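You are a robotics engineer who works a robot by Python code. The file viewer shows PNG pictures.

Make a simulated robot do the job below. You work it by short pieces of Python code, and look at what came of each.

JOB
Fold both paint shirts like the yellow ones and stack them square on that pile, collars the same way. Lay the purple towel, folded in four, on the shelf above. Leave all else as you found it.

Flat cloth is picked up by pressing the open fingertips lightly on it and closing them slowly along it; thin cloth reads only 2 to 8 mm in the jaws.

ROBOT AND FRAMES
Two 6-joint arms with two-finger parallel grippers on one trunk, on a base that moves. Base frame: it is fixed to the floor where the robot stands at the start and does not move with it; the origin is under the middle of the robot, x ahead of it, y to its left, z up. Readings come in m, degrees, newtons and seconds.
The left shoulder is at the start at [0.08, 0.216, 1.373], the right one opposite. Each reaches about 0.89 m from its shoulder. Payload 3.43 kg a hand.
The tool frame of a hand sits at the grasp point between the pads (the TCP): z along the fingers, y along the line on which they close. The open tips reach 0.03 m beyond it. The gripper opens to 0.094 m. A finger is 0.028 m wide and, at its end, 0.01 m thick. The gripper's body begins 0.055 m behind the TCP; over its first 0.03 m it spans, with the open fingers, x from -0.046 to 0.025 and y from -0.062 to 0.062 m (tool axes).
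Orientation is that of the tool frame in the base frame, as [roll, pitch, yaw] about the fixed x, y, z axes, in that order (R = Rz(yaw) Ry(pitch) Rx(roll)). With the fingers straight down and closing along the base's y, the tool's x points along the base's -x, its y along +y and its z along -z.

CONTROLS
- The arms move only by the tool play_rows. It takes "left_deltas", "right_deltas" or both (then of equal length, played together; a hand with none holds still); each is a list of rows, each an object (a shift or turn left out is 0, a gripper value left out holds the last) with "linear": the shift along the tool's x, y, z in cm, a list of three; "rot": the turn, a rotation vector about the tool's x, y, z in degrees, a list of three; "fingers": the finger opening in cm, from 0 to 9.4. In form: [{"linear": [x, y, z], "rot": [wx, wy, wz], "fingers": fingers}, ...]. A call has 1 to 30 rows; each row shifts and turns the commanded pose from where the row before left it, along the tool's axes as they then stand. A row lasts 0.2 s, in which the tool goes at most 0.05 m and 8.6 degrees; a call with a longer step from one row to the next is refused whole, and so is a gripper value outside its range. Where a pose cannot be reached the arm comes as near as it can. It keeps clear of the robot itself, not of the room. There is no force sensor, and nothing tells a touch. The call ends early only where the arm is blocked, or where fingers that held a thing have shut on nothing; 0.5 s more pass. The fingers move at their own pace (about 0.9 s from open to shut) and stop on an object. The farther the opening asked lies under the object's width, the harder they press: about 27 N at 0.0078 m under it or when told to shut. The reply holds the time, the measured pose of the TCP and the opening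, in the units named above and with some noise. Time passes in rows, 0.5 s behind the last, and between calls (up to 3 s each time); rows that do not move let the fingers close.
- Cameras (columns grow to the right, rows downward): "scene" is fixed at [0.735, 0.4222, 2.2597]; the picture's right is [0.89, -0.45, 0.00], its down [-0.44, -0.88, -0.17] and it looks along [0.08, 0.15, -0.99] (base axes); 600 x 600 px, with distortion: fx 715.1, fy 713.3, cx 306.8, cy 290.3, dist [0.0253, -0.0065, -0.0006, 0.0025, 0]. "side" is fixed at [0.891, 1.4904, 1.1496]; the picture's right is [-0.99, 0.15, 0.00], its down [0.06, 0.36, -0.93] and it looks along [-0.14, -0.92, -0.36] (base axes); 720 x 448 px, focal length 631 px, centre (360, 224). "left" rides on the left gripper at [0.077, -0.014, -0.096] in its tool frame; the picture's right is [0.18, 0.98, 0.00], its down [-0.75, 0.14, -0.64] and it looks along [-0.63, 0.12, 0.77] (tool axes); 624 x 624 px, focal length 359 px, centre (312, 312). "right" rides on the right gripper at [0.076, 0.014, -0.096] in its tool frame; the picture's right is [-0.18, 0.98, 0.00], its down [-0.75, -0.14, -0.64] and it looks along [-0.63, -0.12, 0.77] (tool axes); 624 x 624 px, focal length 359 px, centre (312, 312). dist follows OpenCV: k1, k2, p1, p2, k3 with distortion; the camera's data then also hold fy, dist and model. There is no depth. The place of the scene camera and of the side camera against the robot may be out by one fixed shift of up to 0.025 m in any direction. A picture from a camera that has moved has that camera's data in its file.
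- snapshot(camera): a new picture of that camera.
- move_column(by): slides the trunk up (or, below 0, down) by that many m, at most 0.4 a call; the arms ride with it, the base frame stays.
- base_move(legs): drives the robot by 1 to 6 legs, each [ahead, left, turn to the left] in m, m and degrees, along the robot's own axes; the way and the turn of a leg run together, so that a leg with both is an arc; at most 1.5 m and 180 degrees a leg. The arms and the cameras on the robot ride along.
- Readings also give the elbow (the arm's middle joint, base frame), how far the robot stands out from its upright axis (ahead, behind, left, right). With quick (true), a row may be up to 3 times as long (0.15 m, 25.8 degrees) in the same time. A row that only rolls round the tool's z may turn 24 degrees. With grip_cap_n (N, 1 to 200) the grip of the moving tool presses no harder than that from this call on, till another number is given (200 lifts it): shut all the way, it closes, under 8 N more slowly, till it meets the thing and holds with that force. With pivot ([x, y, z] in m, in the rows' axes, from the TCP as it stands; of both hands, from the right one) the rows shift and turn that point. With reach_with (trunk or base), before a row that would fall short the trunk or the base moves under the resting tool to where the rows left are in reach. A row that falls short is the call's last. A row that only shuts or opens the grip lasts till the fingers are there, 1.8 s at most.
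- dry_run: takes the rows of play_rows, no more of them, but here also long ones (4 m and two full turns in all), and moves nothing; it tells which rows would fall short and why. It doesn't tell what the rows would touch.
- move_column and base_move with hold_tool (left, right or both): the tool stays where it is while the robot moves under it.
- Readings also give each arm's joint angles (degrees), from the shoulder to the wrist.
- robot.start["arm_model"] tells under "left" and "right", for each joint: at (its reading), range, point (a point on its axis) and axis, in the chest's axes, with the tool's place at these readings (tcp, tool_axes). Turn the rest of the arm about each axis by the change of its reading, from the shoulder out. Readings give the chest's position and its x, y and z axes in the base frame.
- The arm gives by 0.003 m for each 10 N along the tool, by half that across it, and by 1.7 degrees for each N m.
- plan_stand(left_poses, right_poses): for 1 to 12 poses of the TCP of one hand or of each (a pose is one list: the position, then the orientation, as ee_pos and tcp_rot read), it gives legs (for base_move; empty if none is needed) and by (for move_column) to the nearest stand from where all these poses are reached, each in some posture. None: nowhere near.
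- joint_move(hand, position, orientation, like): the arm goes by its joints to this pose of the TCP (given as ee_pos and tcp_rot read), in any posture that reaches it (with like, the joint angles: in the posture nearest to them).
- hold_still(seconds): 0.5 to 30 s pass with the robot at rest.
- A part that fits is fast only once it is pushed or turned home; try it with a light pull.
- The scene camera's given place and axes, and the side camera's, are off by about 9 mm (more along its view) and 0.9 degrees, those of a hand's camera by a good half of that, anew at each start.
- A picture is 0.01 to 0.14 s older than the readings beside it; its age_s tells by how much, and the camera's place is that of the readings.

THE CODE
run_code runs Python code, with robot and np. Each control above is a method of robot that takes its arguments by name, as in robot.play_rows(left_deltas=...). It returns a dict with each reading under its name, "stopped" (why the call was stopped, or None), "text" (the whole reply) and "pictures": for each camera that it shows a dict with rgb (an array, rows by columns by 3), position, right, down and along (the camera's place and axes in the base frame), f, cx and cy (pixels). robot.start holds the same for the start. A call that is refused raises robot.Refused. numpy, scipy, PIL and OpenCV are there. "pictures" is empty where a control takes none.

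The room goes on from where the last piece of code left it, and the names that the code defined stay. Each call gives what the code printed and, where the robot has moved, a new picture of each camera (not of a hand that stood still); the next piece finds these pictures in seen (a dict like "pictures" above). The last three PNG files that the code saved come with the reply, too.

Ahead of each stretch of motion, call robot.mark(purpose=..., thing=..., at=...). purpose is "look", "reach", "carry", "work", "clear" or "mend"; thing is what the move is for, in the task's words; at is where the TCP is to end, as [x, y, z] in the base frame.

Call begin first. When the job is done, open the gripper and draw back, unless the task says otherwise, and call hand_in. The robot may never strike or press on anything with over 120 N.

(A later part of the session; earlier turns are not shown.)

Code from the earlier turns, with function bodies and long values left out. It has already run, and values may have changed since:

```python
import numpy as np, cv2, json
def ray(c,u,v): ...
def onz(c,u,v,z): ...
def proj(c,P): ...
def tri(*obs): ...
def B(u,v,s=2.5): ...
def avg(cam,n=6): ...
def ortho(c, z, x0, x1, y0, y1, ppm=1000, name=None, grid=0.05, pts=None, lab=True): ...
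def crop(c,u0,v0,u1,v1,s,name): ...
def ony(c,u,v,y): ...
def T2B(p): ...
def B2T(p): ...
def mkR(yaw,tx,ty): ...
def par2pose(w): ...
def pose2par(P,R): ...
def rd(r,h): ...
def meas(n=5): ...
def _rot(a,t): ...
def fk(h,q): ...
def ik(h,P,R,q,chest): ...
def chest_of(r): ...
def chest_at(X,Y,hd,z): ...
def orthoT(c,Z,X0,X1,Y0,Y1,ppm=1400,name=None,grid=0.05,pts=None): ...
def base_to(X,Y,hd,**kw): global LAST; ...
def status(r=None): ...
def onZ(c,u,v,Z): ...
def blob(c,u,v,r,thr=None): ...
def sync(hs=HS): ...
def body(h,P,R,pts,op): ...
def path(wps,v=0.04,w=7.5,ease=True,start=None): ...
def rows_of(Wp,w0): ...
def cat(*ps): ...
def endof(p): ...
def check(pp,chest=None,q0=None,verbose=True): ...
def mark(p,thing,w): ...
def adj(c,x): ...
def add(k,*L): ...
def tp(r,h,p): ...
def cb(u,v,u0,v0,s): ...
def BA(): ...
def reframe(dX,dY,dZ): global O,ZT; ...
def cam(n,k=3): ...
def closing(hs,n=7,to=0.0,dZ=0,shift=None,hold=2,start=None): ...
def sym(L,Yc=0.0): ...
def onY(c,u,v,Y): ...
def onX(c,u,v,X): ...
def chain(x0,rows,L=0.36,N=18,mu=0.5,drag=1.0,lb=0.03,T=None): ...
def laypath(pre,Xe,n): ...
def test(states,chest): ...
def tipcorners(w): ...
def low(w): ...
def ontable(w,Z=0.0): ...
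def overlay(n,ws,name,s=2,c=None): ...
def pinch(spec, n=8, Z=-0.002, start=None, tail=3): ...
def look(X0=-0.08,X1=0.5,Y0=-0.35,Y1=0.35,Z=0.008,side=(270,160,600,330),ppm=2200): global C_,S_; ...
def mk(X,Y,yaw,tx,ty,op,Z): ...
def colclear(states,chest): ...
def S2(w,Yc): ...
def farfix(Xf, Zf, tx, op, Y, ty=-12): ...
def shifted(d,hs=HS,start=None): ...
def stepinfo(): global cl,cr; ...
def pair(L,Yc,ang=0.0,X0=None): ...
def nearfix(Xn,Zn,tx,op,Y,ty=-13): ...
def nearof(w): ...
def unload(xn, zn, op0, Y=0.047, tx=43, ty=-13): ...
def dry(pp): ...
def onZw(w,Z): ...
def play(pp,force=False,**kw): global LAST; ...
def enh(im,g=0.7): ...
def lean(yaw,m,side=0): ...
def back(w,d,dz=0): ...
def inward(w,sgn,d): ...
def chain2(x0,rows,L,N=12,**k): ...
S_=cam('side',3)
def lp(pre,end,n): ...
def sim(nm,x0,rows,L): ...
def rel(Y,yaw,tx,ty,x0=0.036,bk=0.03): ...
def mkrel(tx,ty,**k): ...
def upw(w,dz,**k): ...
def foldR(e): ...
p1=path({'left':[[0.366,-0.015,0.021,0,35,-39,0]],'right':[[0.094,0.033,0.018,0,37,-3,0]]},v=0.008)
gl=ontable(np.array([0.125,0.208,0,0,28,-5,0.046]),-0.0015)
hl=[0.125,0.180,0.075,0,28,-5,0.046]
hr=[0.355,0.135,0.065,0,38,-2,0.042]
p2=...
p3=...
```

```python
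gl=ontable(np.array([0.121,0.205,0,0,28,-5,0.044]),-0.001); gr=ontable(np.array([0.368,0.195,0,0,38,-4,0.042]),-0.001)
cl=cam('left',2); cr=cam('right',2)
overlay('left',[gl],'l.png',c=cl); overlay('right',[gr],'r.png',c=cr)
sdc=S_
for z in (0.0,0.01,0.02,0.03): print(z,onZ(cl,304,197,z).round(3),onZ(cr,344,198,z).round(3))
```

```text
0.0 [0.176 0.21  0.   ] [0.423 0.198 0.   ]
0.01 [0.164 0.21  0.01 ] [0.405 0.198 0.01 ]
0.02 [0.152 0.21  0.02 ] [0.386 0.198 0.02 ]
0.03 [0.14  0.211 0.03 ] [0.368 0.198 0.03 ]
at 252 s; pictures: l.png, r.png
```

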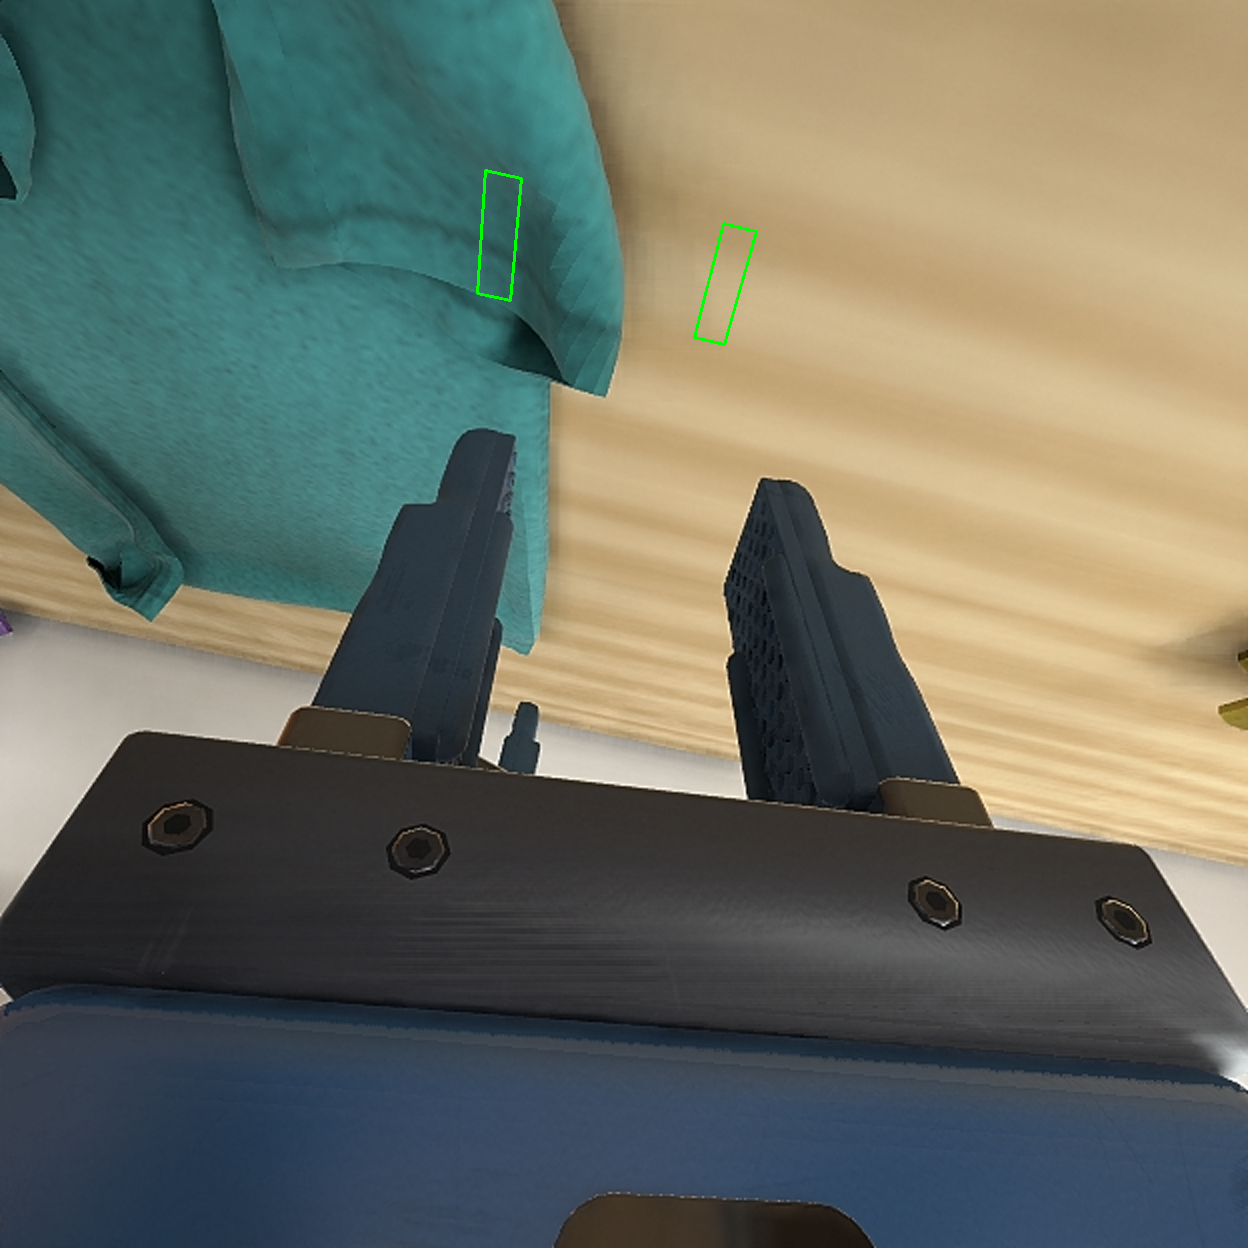

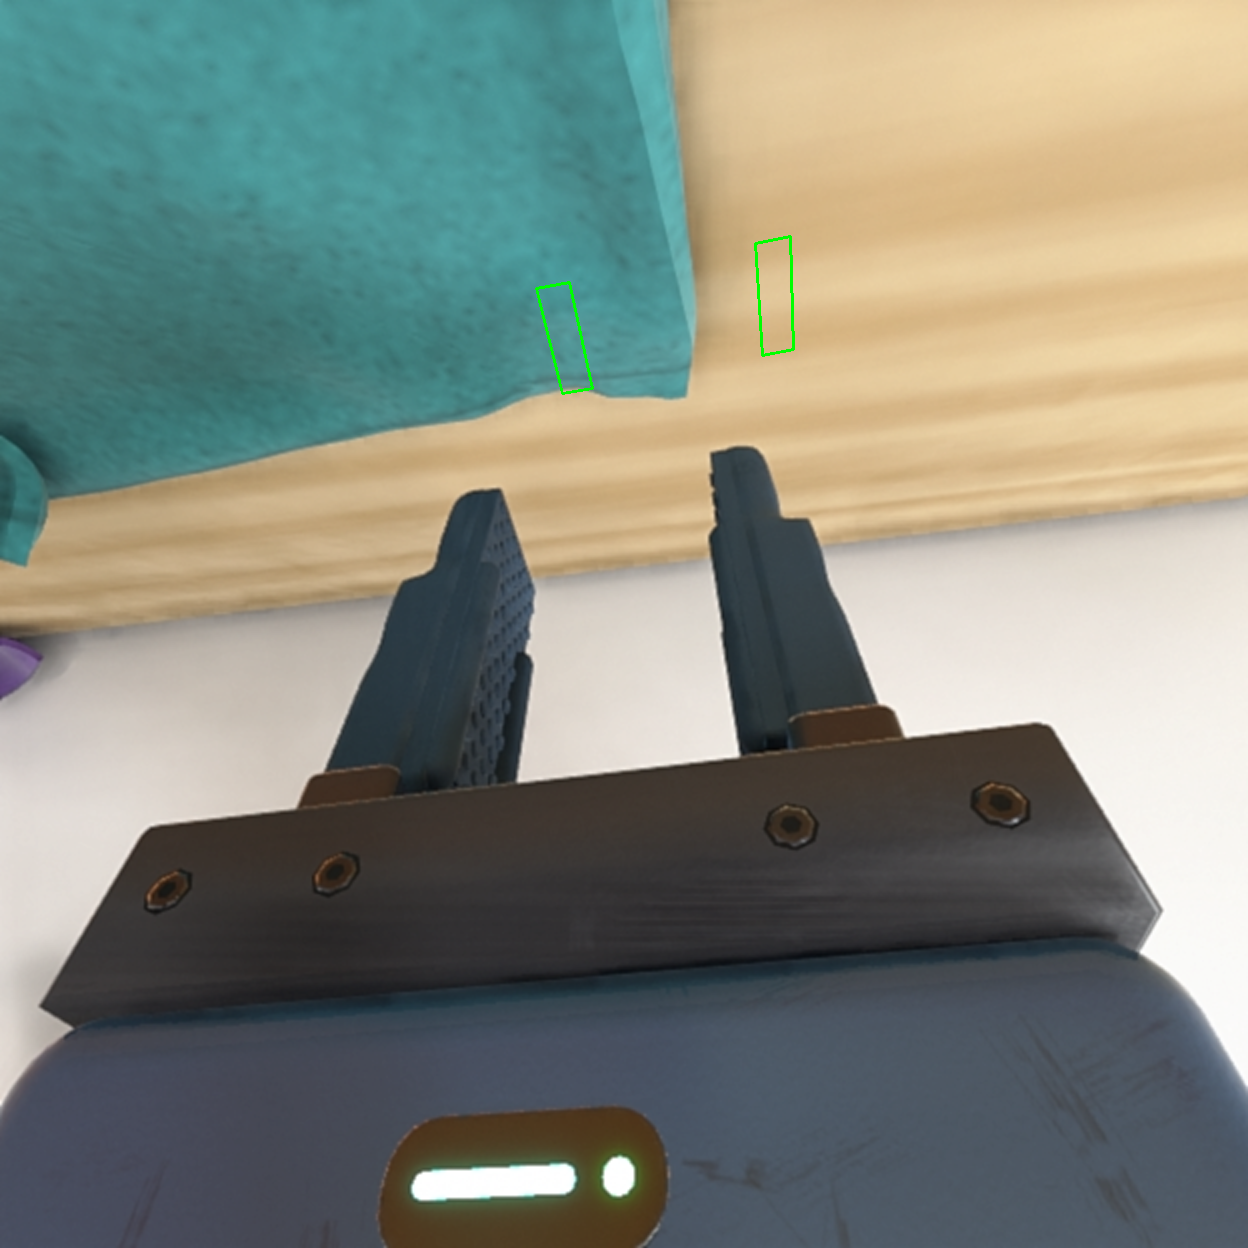

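```python
gl=ontable(np.array([0.124,0.207,0,0,28,-2,0.040]),0.007); gr=ontable(np.array([0.369,0.193,0,0,38,-4,0.044]),-0.001)
p1=path({'left':[upw(gl,0.035),gl],'right':[upw(gr,0.03),gr]},v=[0.03,0.015])
p2=pinch({'left':(0,-0.006,0,0,0.007),'right':(0,-0.017)},n=7,Z=-0.001,start=endof(p1))
mark('reach','teal paint shirt: left sleeve and left hem corner',gl)
play(cat(p1,p2)); look()
```

```text
rows 15 ikerr {'left': (np.float64(0.0001), 14), 'right': (np.float64(0.0001), 14)} clear {'table': (0.041, 'right', 10), 'arms': (0.044, 0)}
   left qmin [-11. -19.   0. 124.  -3. -86.   6.] qmax [ -7. -18.   0. 132.   0. -76.  10.] maxstep 3.0
   right qmin [-41.  38.   0.  32. -34. -66.  47.] qmax [-40.  45.   0.  53. -29. -54.  57.] maxstep 11.0
left at [ 0.1242  0.2006  0.0142 -0.2543 28.2969 -1.9602] err mm [ 0.2 -0.4  0.6] [-0.3  0.3  0. ] open 0.0025
right at [ 0.3687  0.1747  0.0107  0.2309 38.0531 -3.8359] err mm [-0.3 -1.3  2.8] [0.2 0.1 0.2] open 0.0034
t 257.0 chest 1.3125
at 257 s; pictures: scene, right, left, side, top.png, a.png
```

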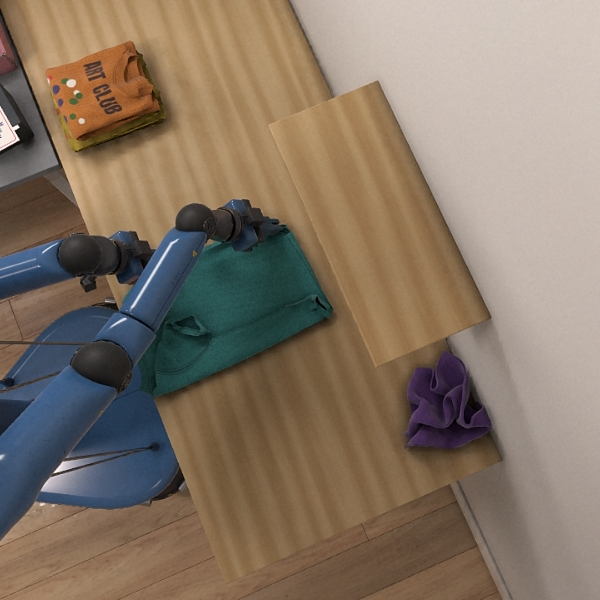

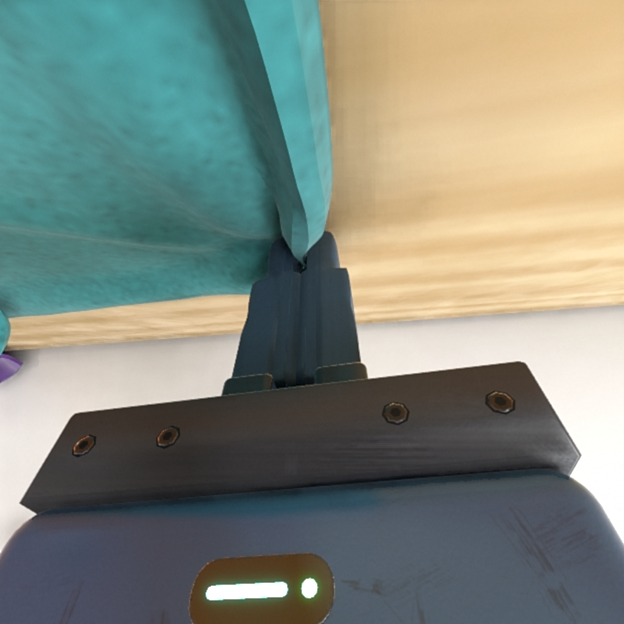

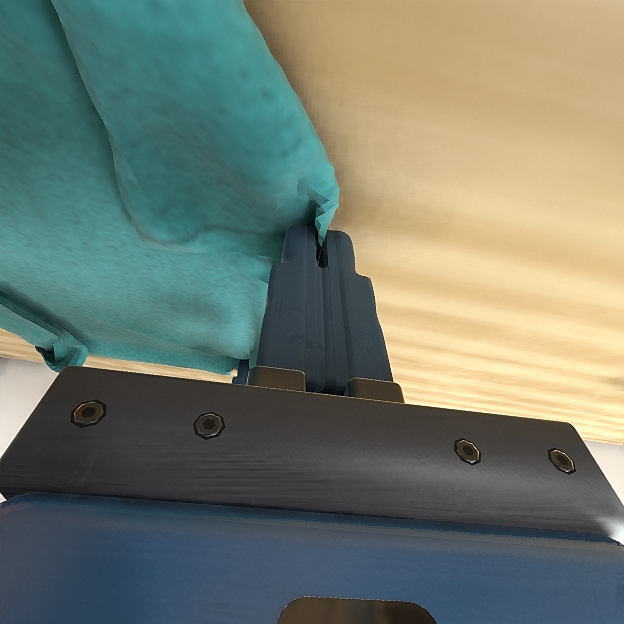

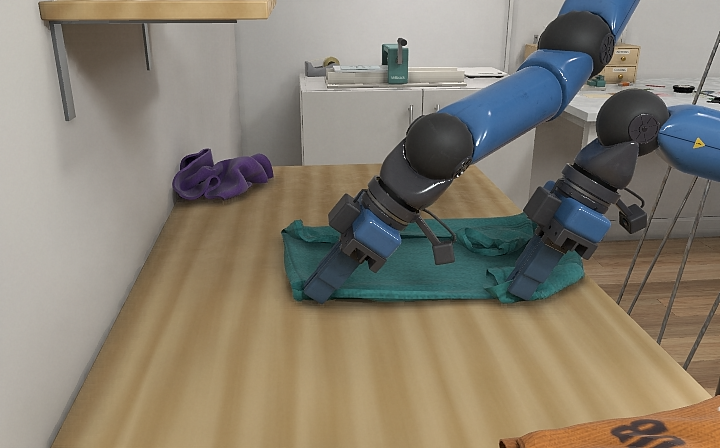

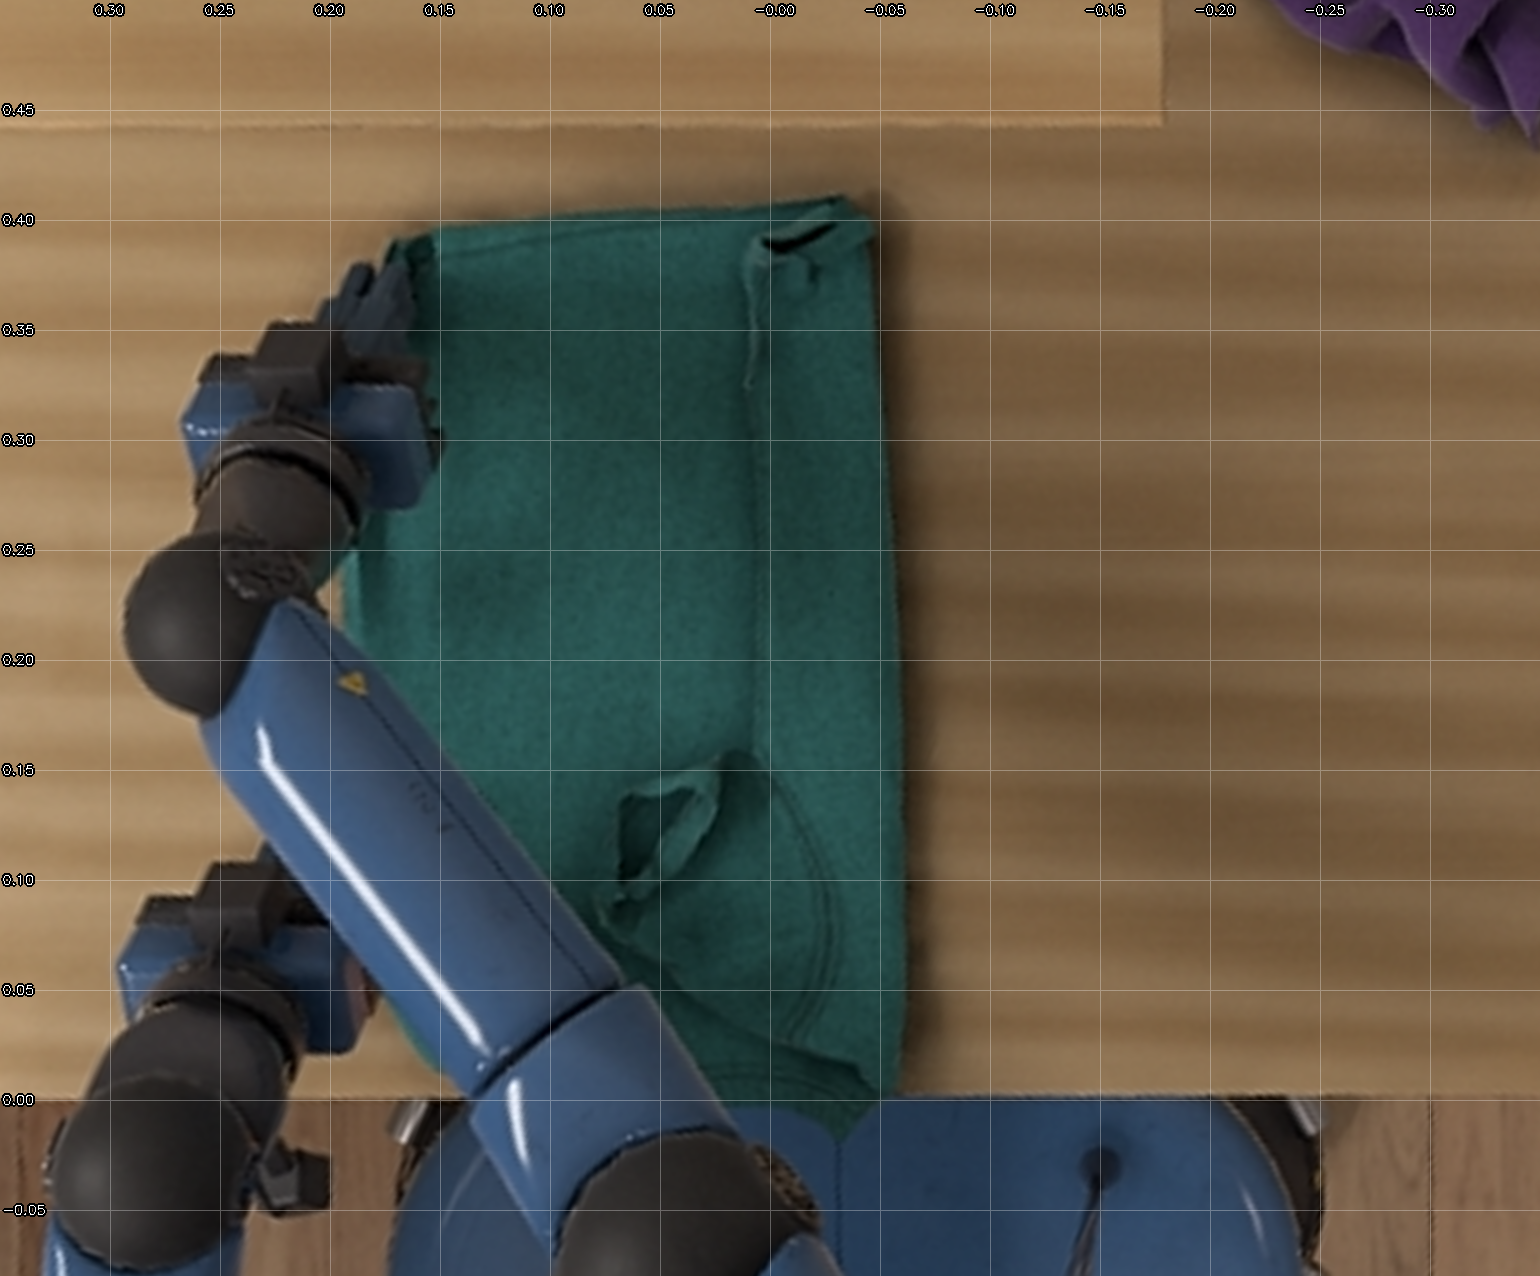

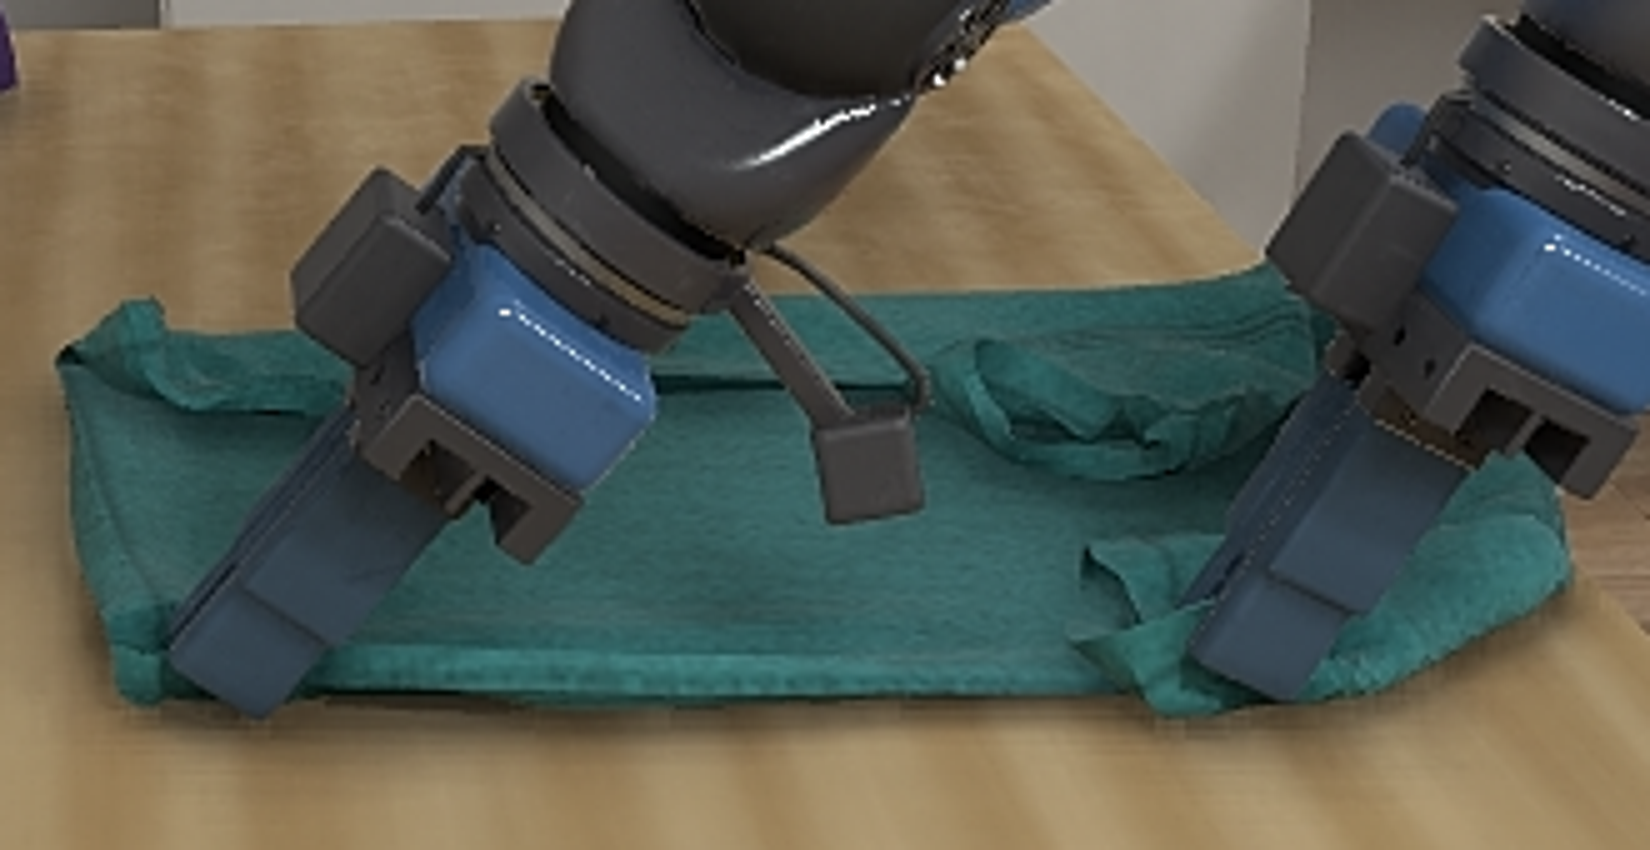

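```python
R_=[[0.369,0.163,0.034,0,38,7,0],[0.369,0.132,0.052,0,37,20,0],[0.369,0.106,0.040,0,36,32,0],[0.369,0.089,0.024,0,35,41,0]]
L_=[[0.115,0.192,0.062,0,29,-3,0],[0.106,0.120,0.105,0,32,-4,0],[0.107,0.048,0.082,0,35,-6,0],[0.110,0.012,0.040,0,36,-8,0]]
p3=path({'left':L_,'right':R_},v=0.028)
mark('work','teal paint shirt: fold the left side in',L_[-1])
play(p3); look()
```

```text
rows 11 ikerr {'left': (np.float64(0.0), 10), 'right': (np.float64(0.0001), 1)} clear {'table': (0.031, 'right', 10), 'arms': (0.027, 8)}
   left qmin [-48. -20.   0. 119. -21. -90.  10.] qmax [-10. -12.   0. 137.  -2. -76.  47.] maxstep 7.0
   right qmin [-39.  20.   0.  47. -29. -58.   0.] qmax [-15.  38.   0.  75.  38. -47.  49.] maxstep 11.0
left at [ 0.1105  0.0121  0.0398 -0.2361 36.0044 -8.108 ] err mm [ 0.5  0.1 -0.2] [-0.2  0.  -0.1] open 0.0025
right at [ 0.3685  0.0883  0.0248  0.072  35.0994 40.894 ] err mm [-0.5 -0.7  0.8] [ 0.1  0.1 -0.1] open 0.0034
t 260.7 chest 1.3125
at 261 s; pictures: scene, right, left, side, top.png, a.png
```

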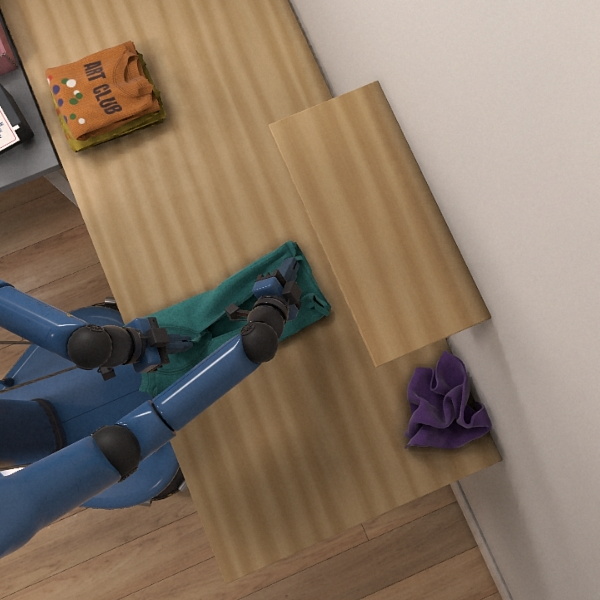

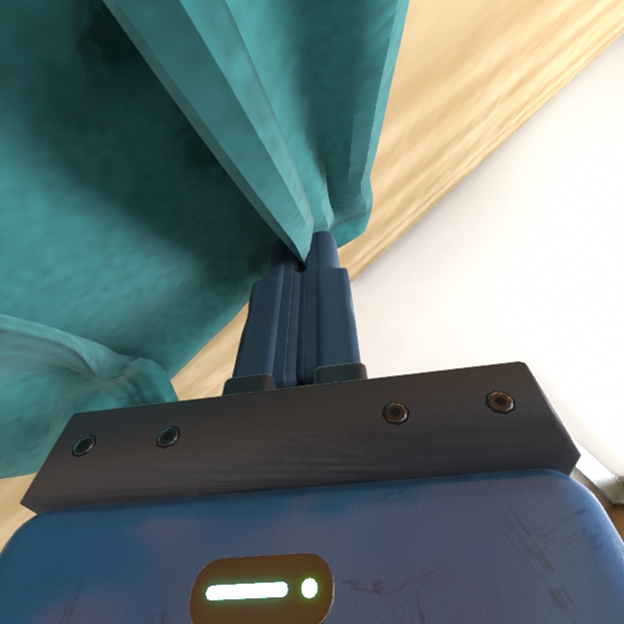

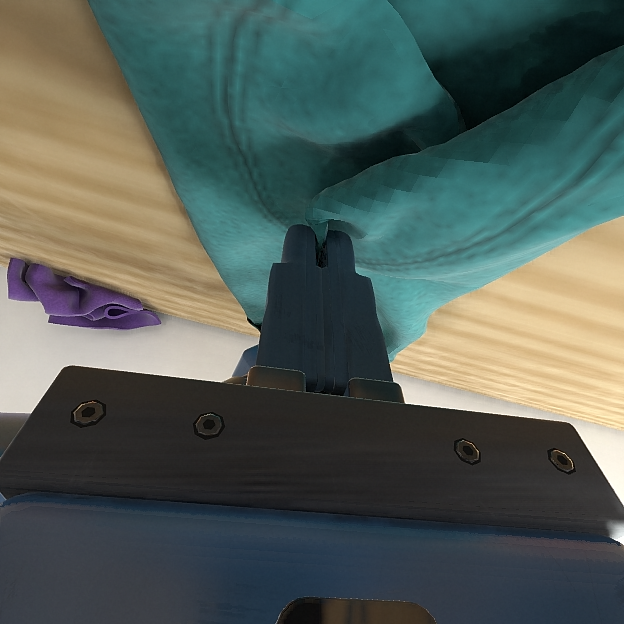

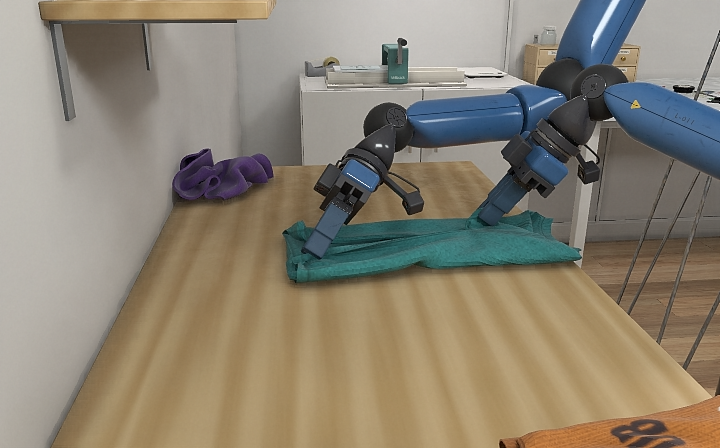

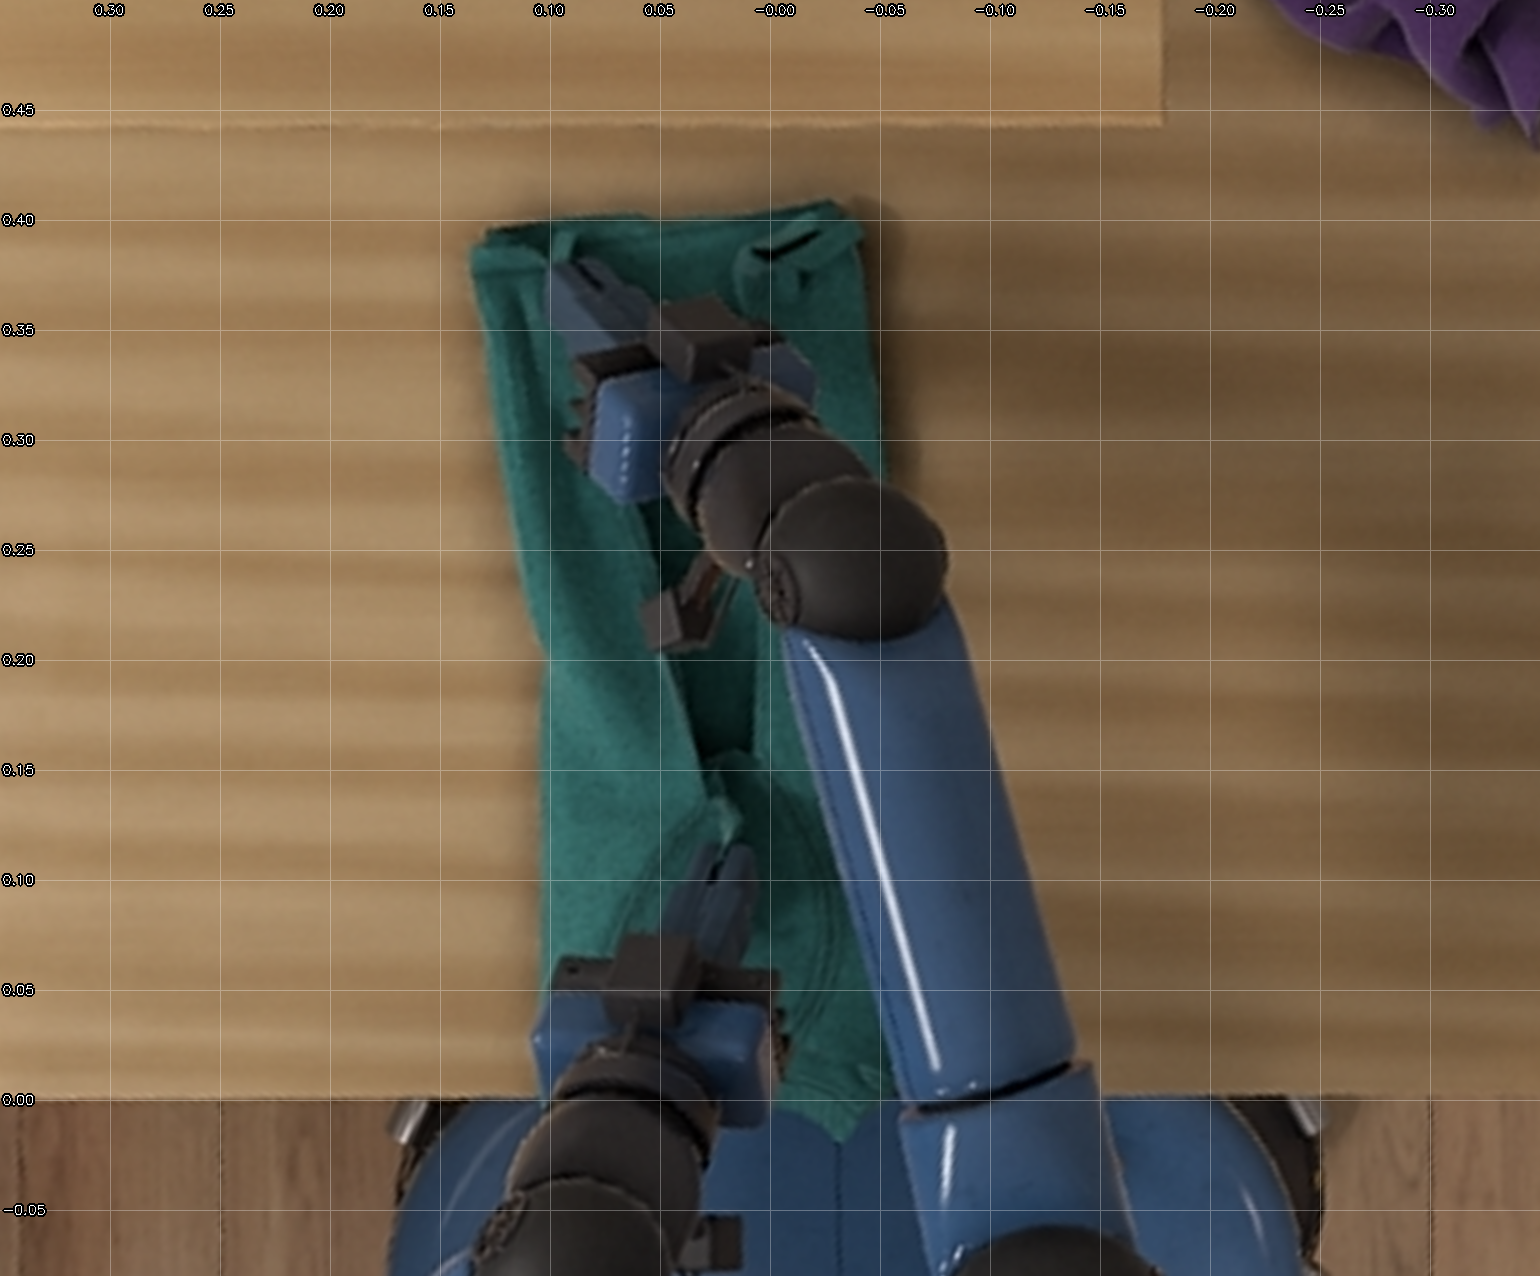

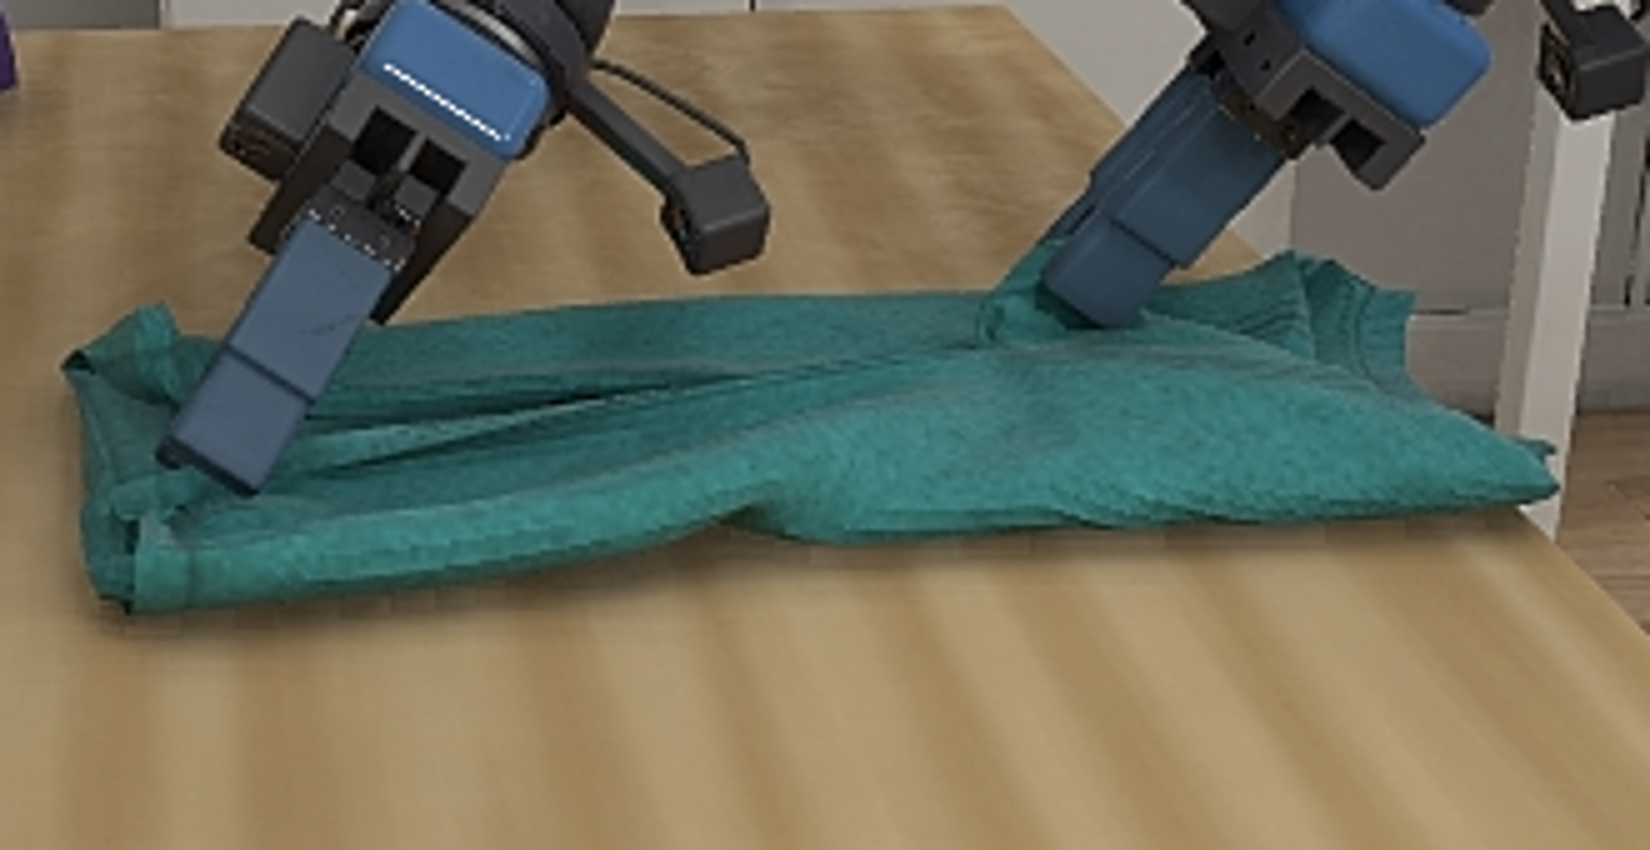

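```python
p1=path({'left':[[0.124,0.028,0.038,0,35,-5,0],[0.131,0.040,0.026,0,34,0,0]],'right':[[0.371,0.087,0.023,0,35,41,0],[0.372,0.085,0.021,0,35,41,0]]},v=0.012)
mark('work','teal paint shirt: set the left flap down',endof(p1)['left'])
play(p1); look()
```

```text
rows 5 ikerr {'left': (np.float64(0.0002), 1), 'right': (np.float64(0.0), 4)} clear {'table': (0.028, 'right', 4), 'arms': (0.035, 0)}
   left qmin [-47. -11.   0. 114. -23. -81.  43.] qmax [-45.  -8.   0. 119. -20. -77.  46.] maxstep 2.0
   right qmin [-15.  20.   0.  69.  38. -47.  -1.] qmax [-14.  20.   0.  70.  39. -47.   0.] maxstep 0.0
left at [ 0.1315  0.0389  0.0256 -0.0577 34.2004  0.229 ] err mm [ 0.5 -1.1 -0.4] [-0.1  0.2  0.2] open 0.0025
right at [ 0.3721  0.0848  0.0213  0.072  35.0994 40.894 ] err mm [ 0.1 -0.2  0.3] [ 0.1  0.1 -0.1] open 0.0034
t 262.1 chest 1.3125
at 263 s; pictures: scene, right, left, side, top.png, a.png
```

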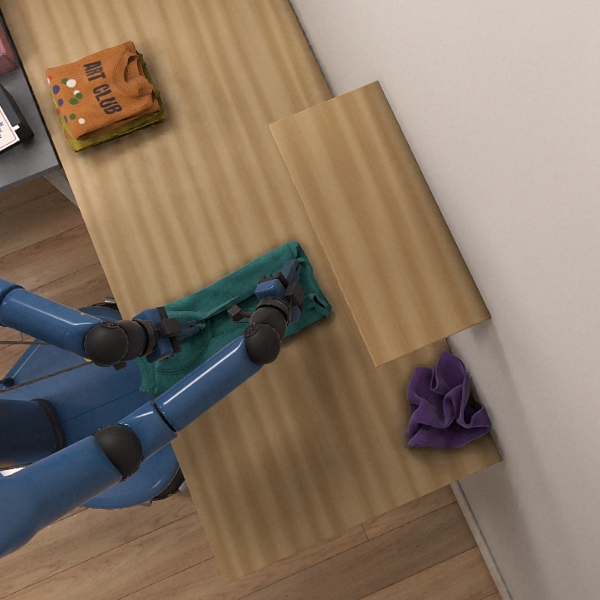

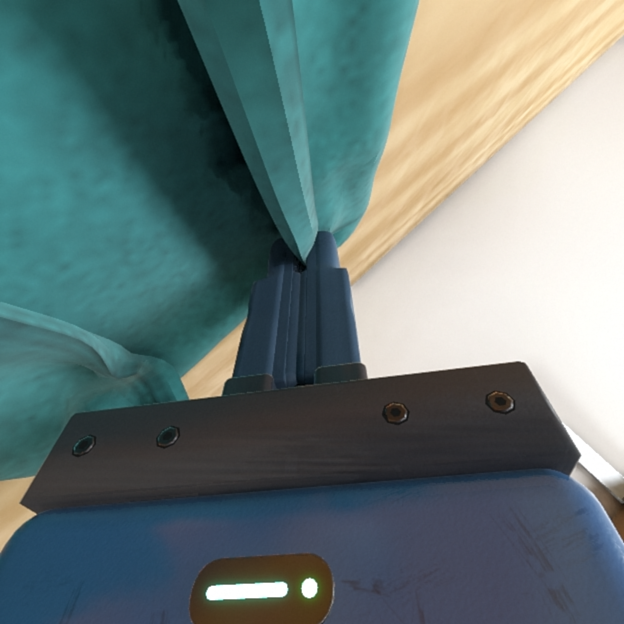

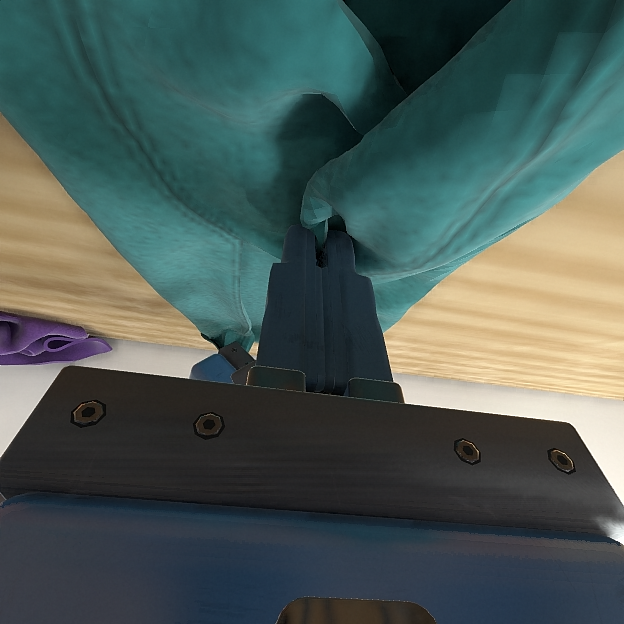

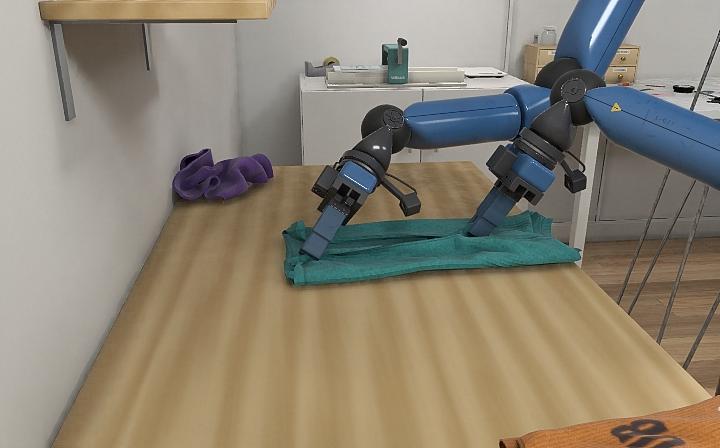

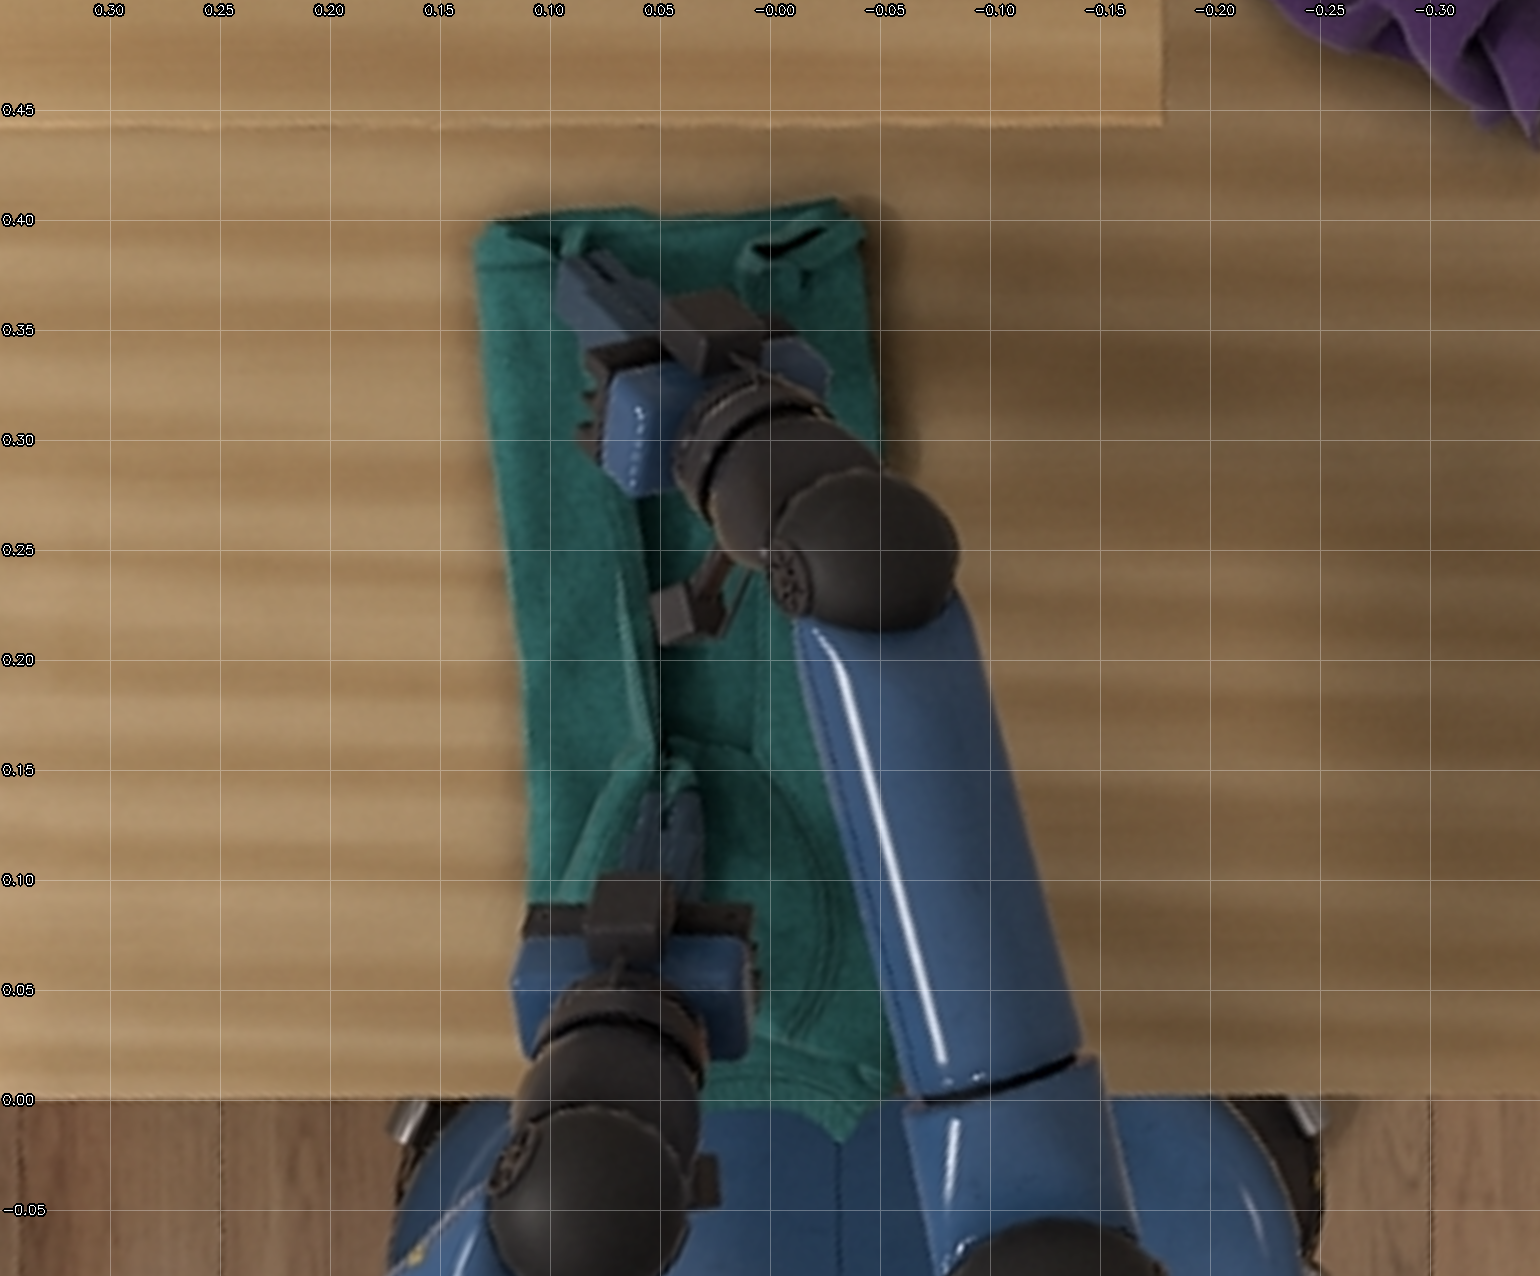

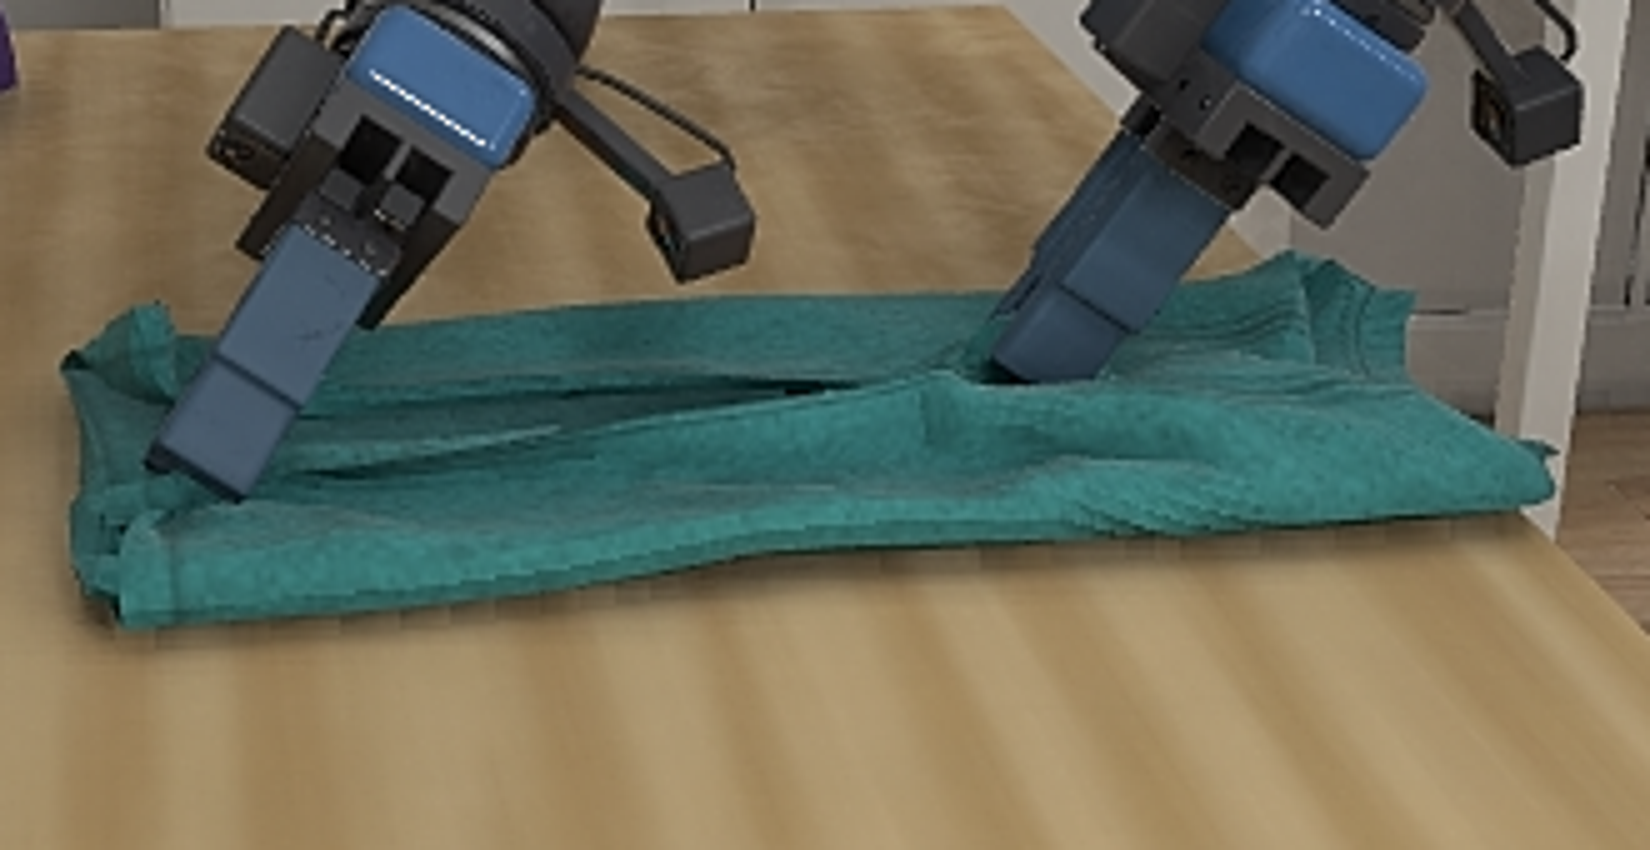

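```python
p2=path({'right':[[0.372,0.078,0.027,0,35,41,0.018],[0.368,0.046,0.042,0,35,37,0.022]],'left':[[0.131,0.035,0.028,0,34,0,0.022],[0.129,0.012,0.042,0,34,-4,0.024]]},v=[0.004,0.012])
hl=[0.005,0.088,0.085,-88,22,-6,0.066]; hr=[0.012,-0.040,0.085,92,22,6,0.066]
p3=path({'right':[[0.33,-0.02,0.09,10,33,25,0.03],[0.21,-0.085,0.115,42,28,12,0.045],[0.08,-0.07,0.105,75,24,7,0.06],hr],'left':[[0.115,0.03,0.08,-10,32,-8,0.03],[0.07,0.085,0.10,-42,28,-8,0.045],[0.025,0.095,0.095,-73,24,-7,0.06],hl]},v=0.045,start=endof(p2))
pp=cat(p2,p3); check(pp); print(dry(pp)['text'][:300])
```

```text
rows 23 ikerr {'left': (np.float64(0.0002), 15), 'right': (np.float64(0.0001), 6)} clear {'table': (0.029, 'right', 0), 'arms': (0.041, 6)}
   right qmin [-41. -25.   0.  69. -10. -98. -54.] qmax [ -7.  20.   0. 143.  39. -47.   4.] maxstep 9.0
   left qmin [-47. -23.   0. 114. -23. -98. -46.] qmax [-38.  -7.   0. 142. -10. -81.  44.] maxstep 8.0
every row is in reach
at 263 s; pictures: scene, side
```

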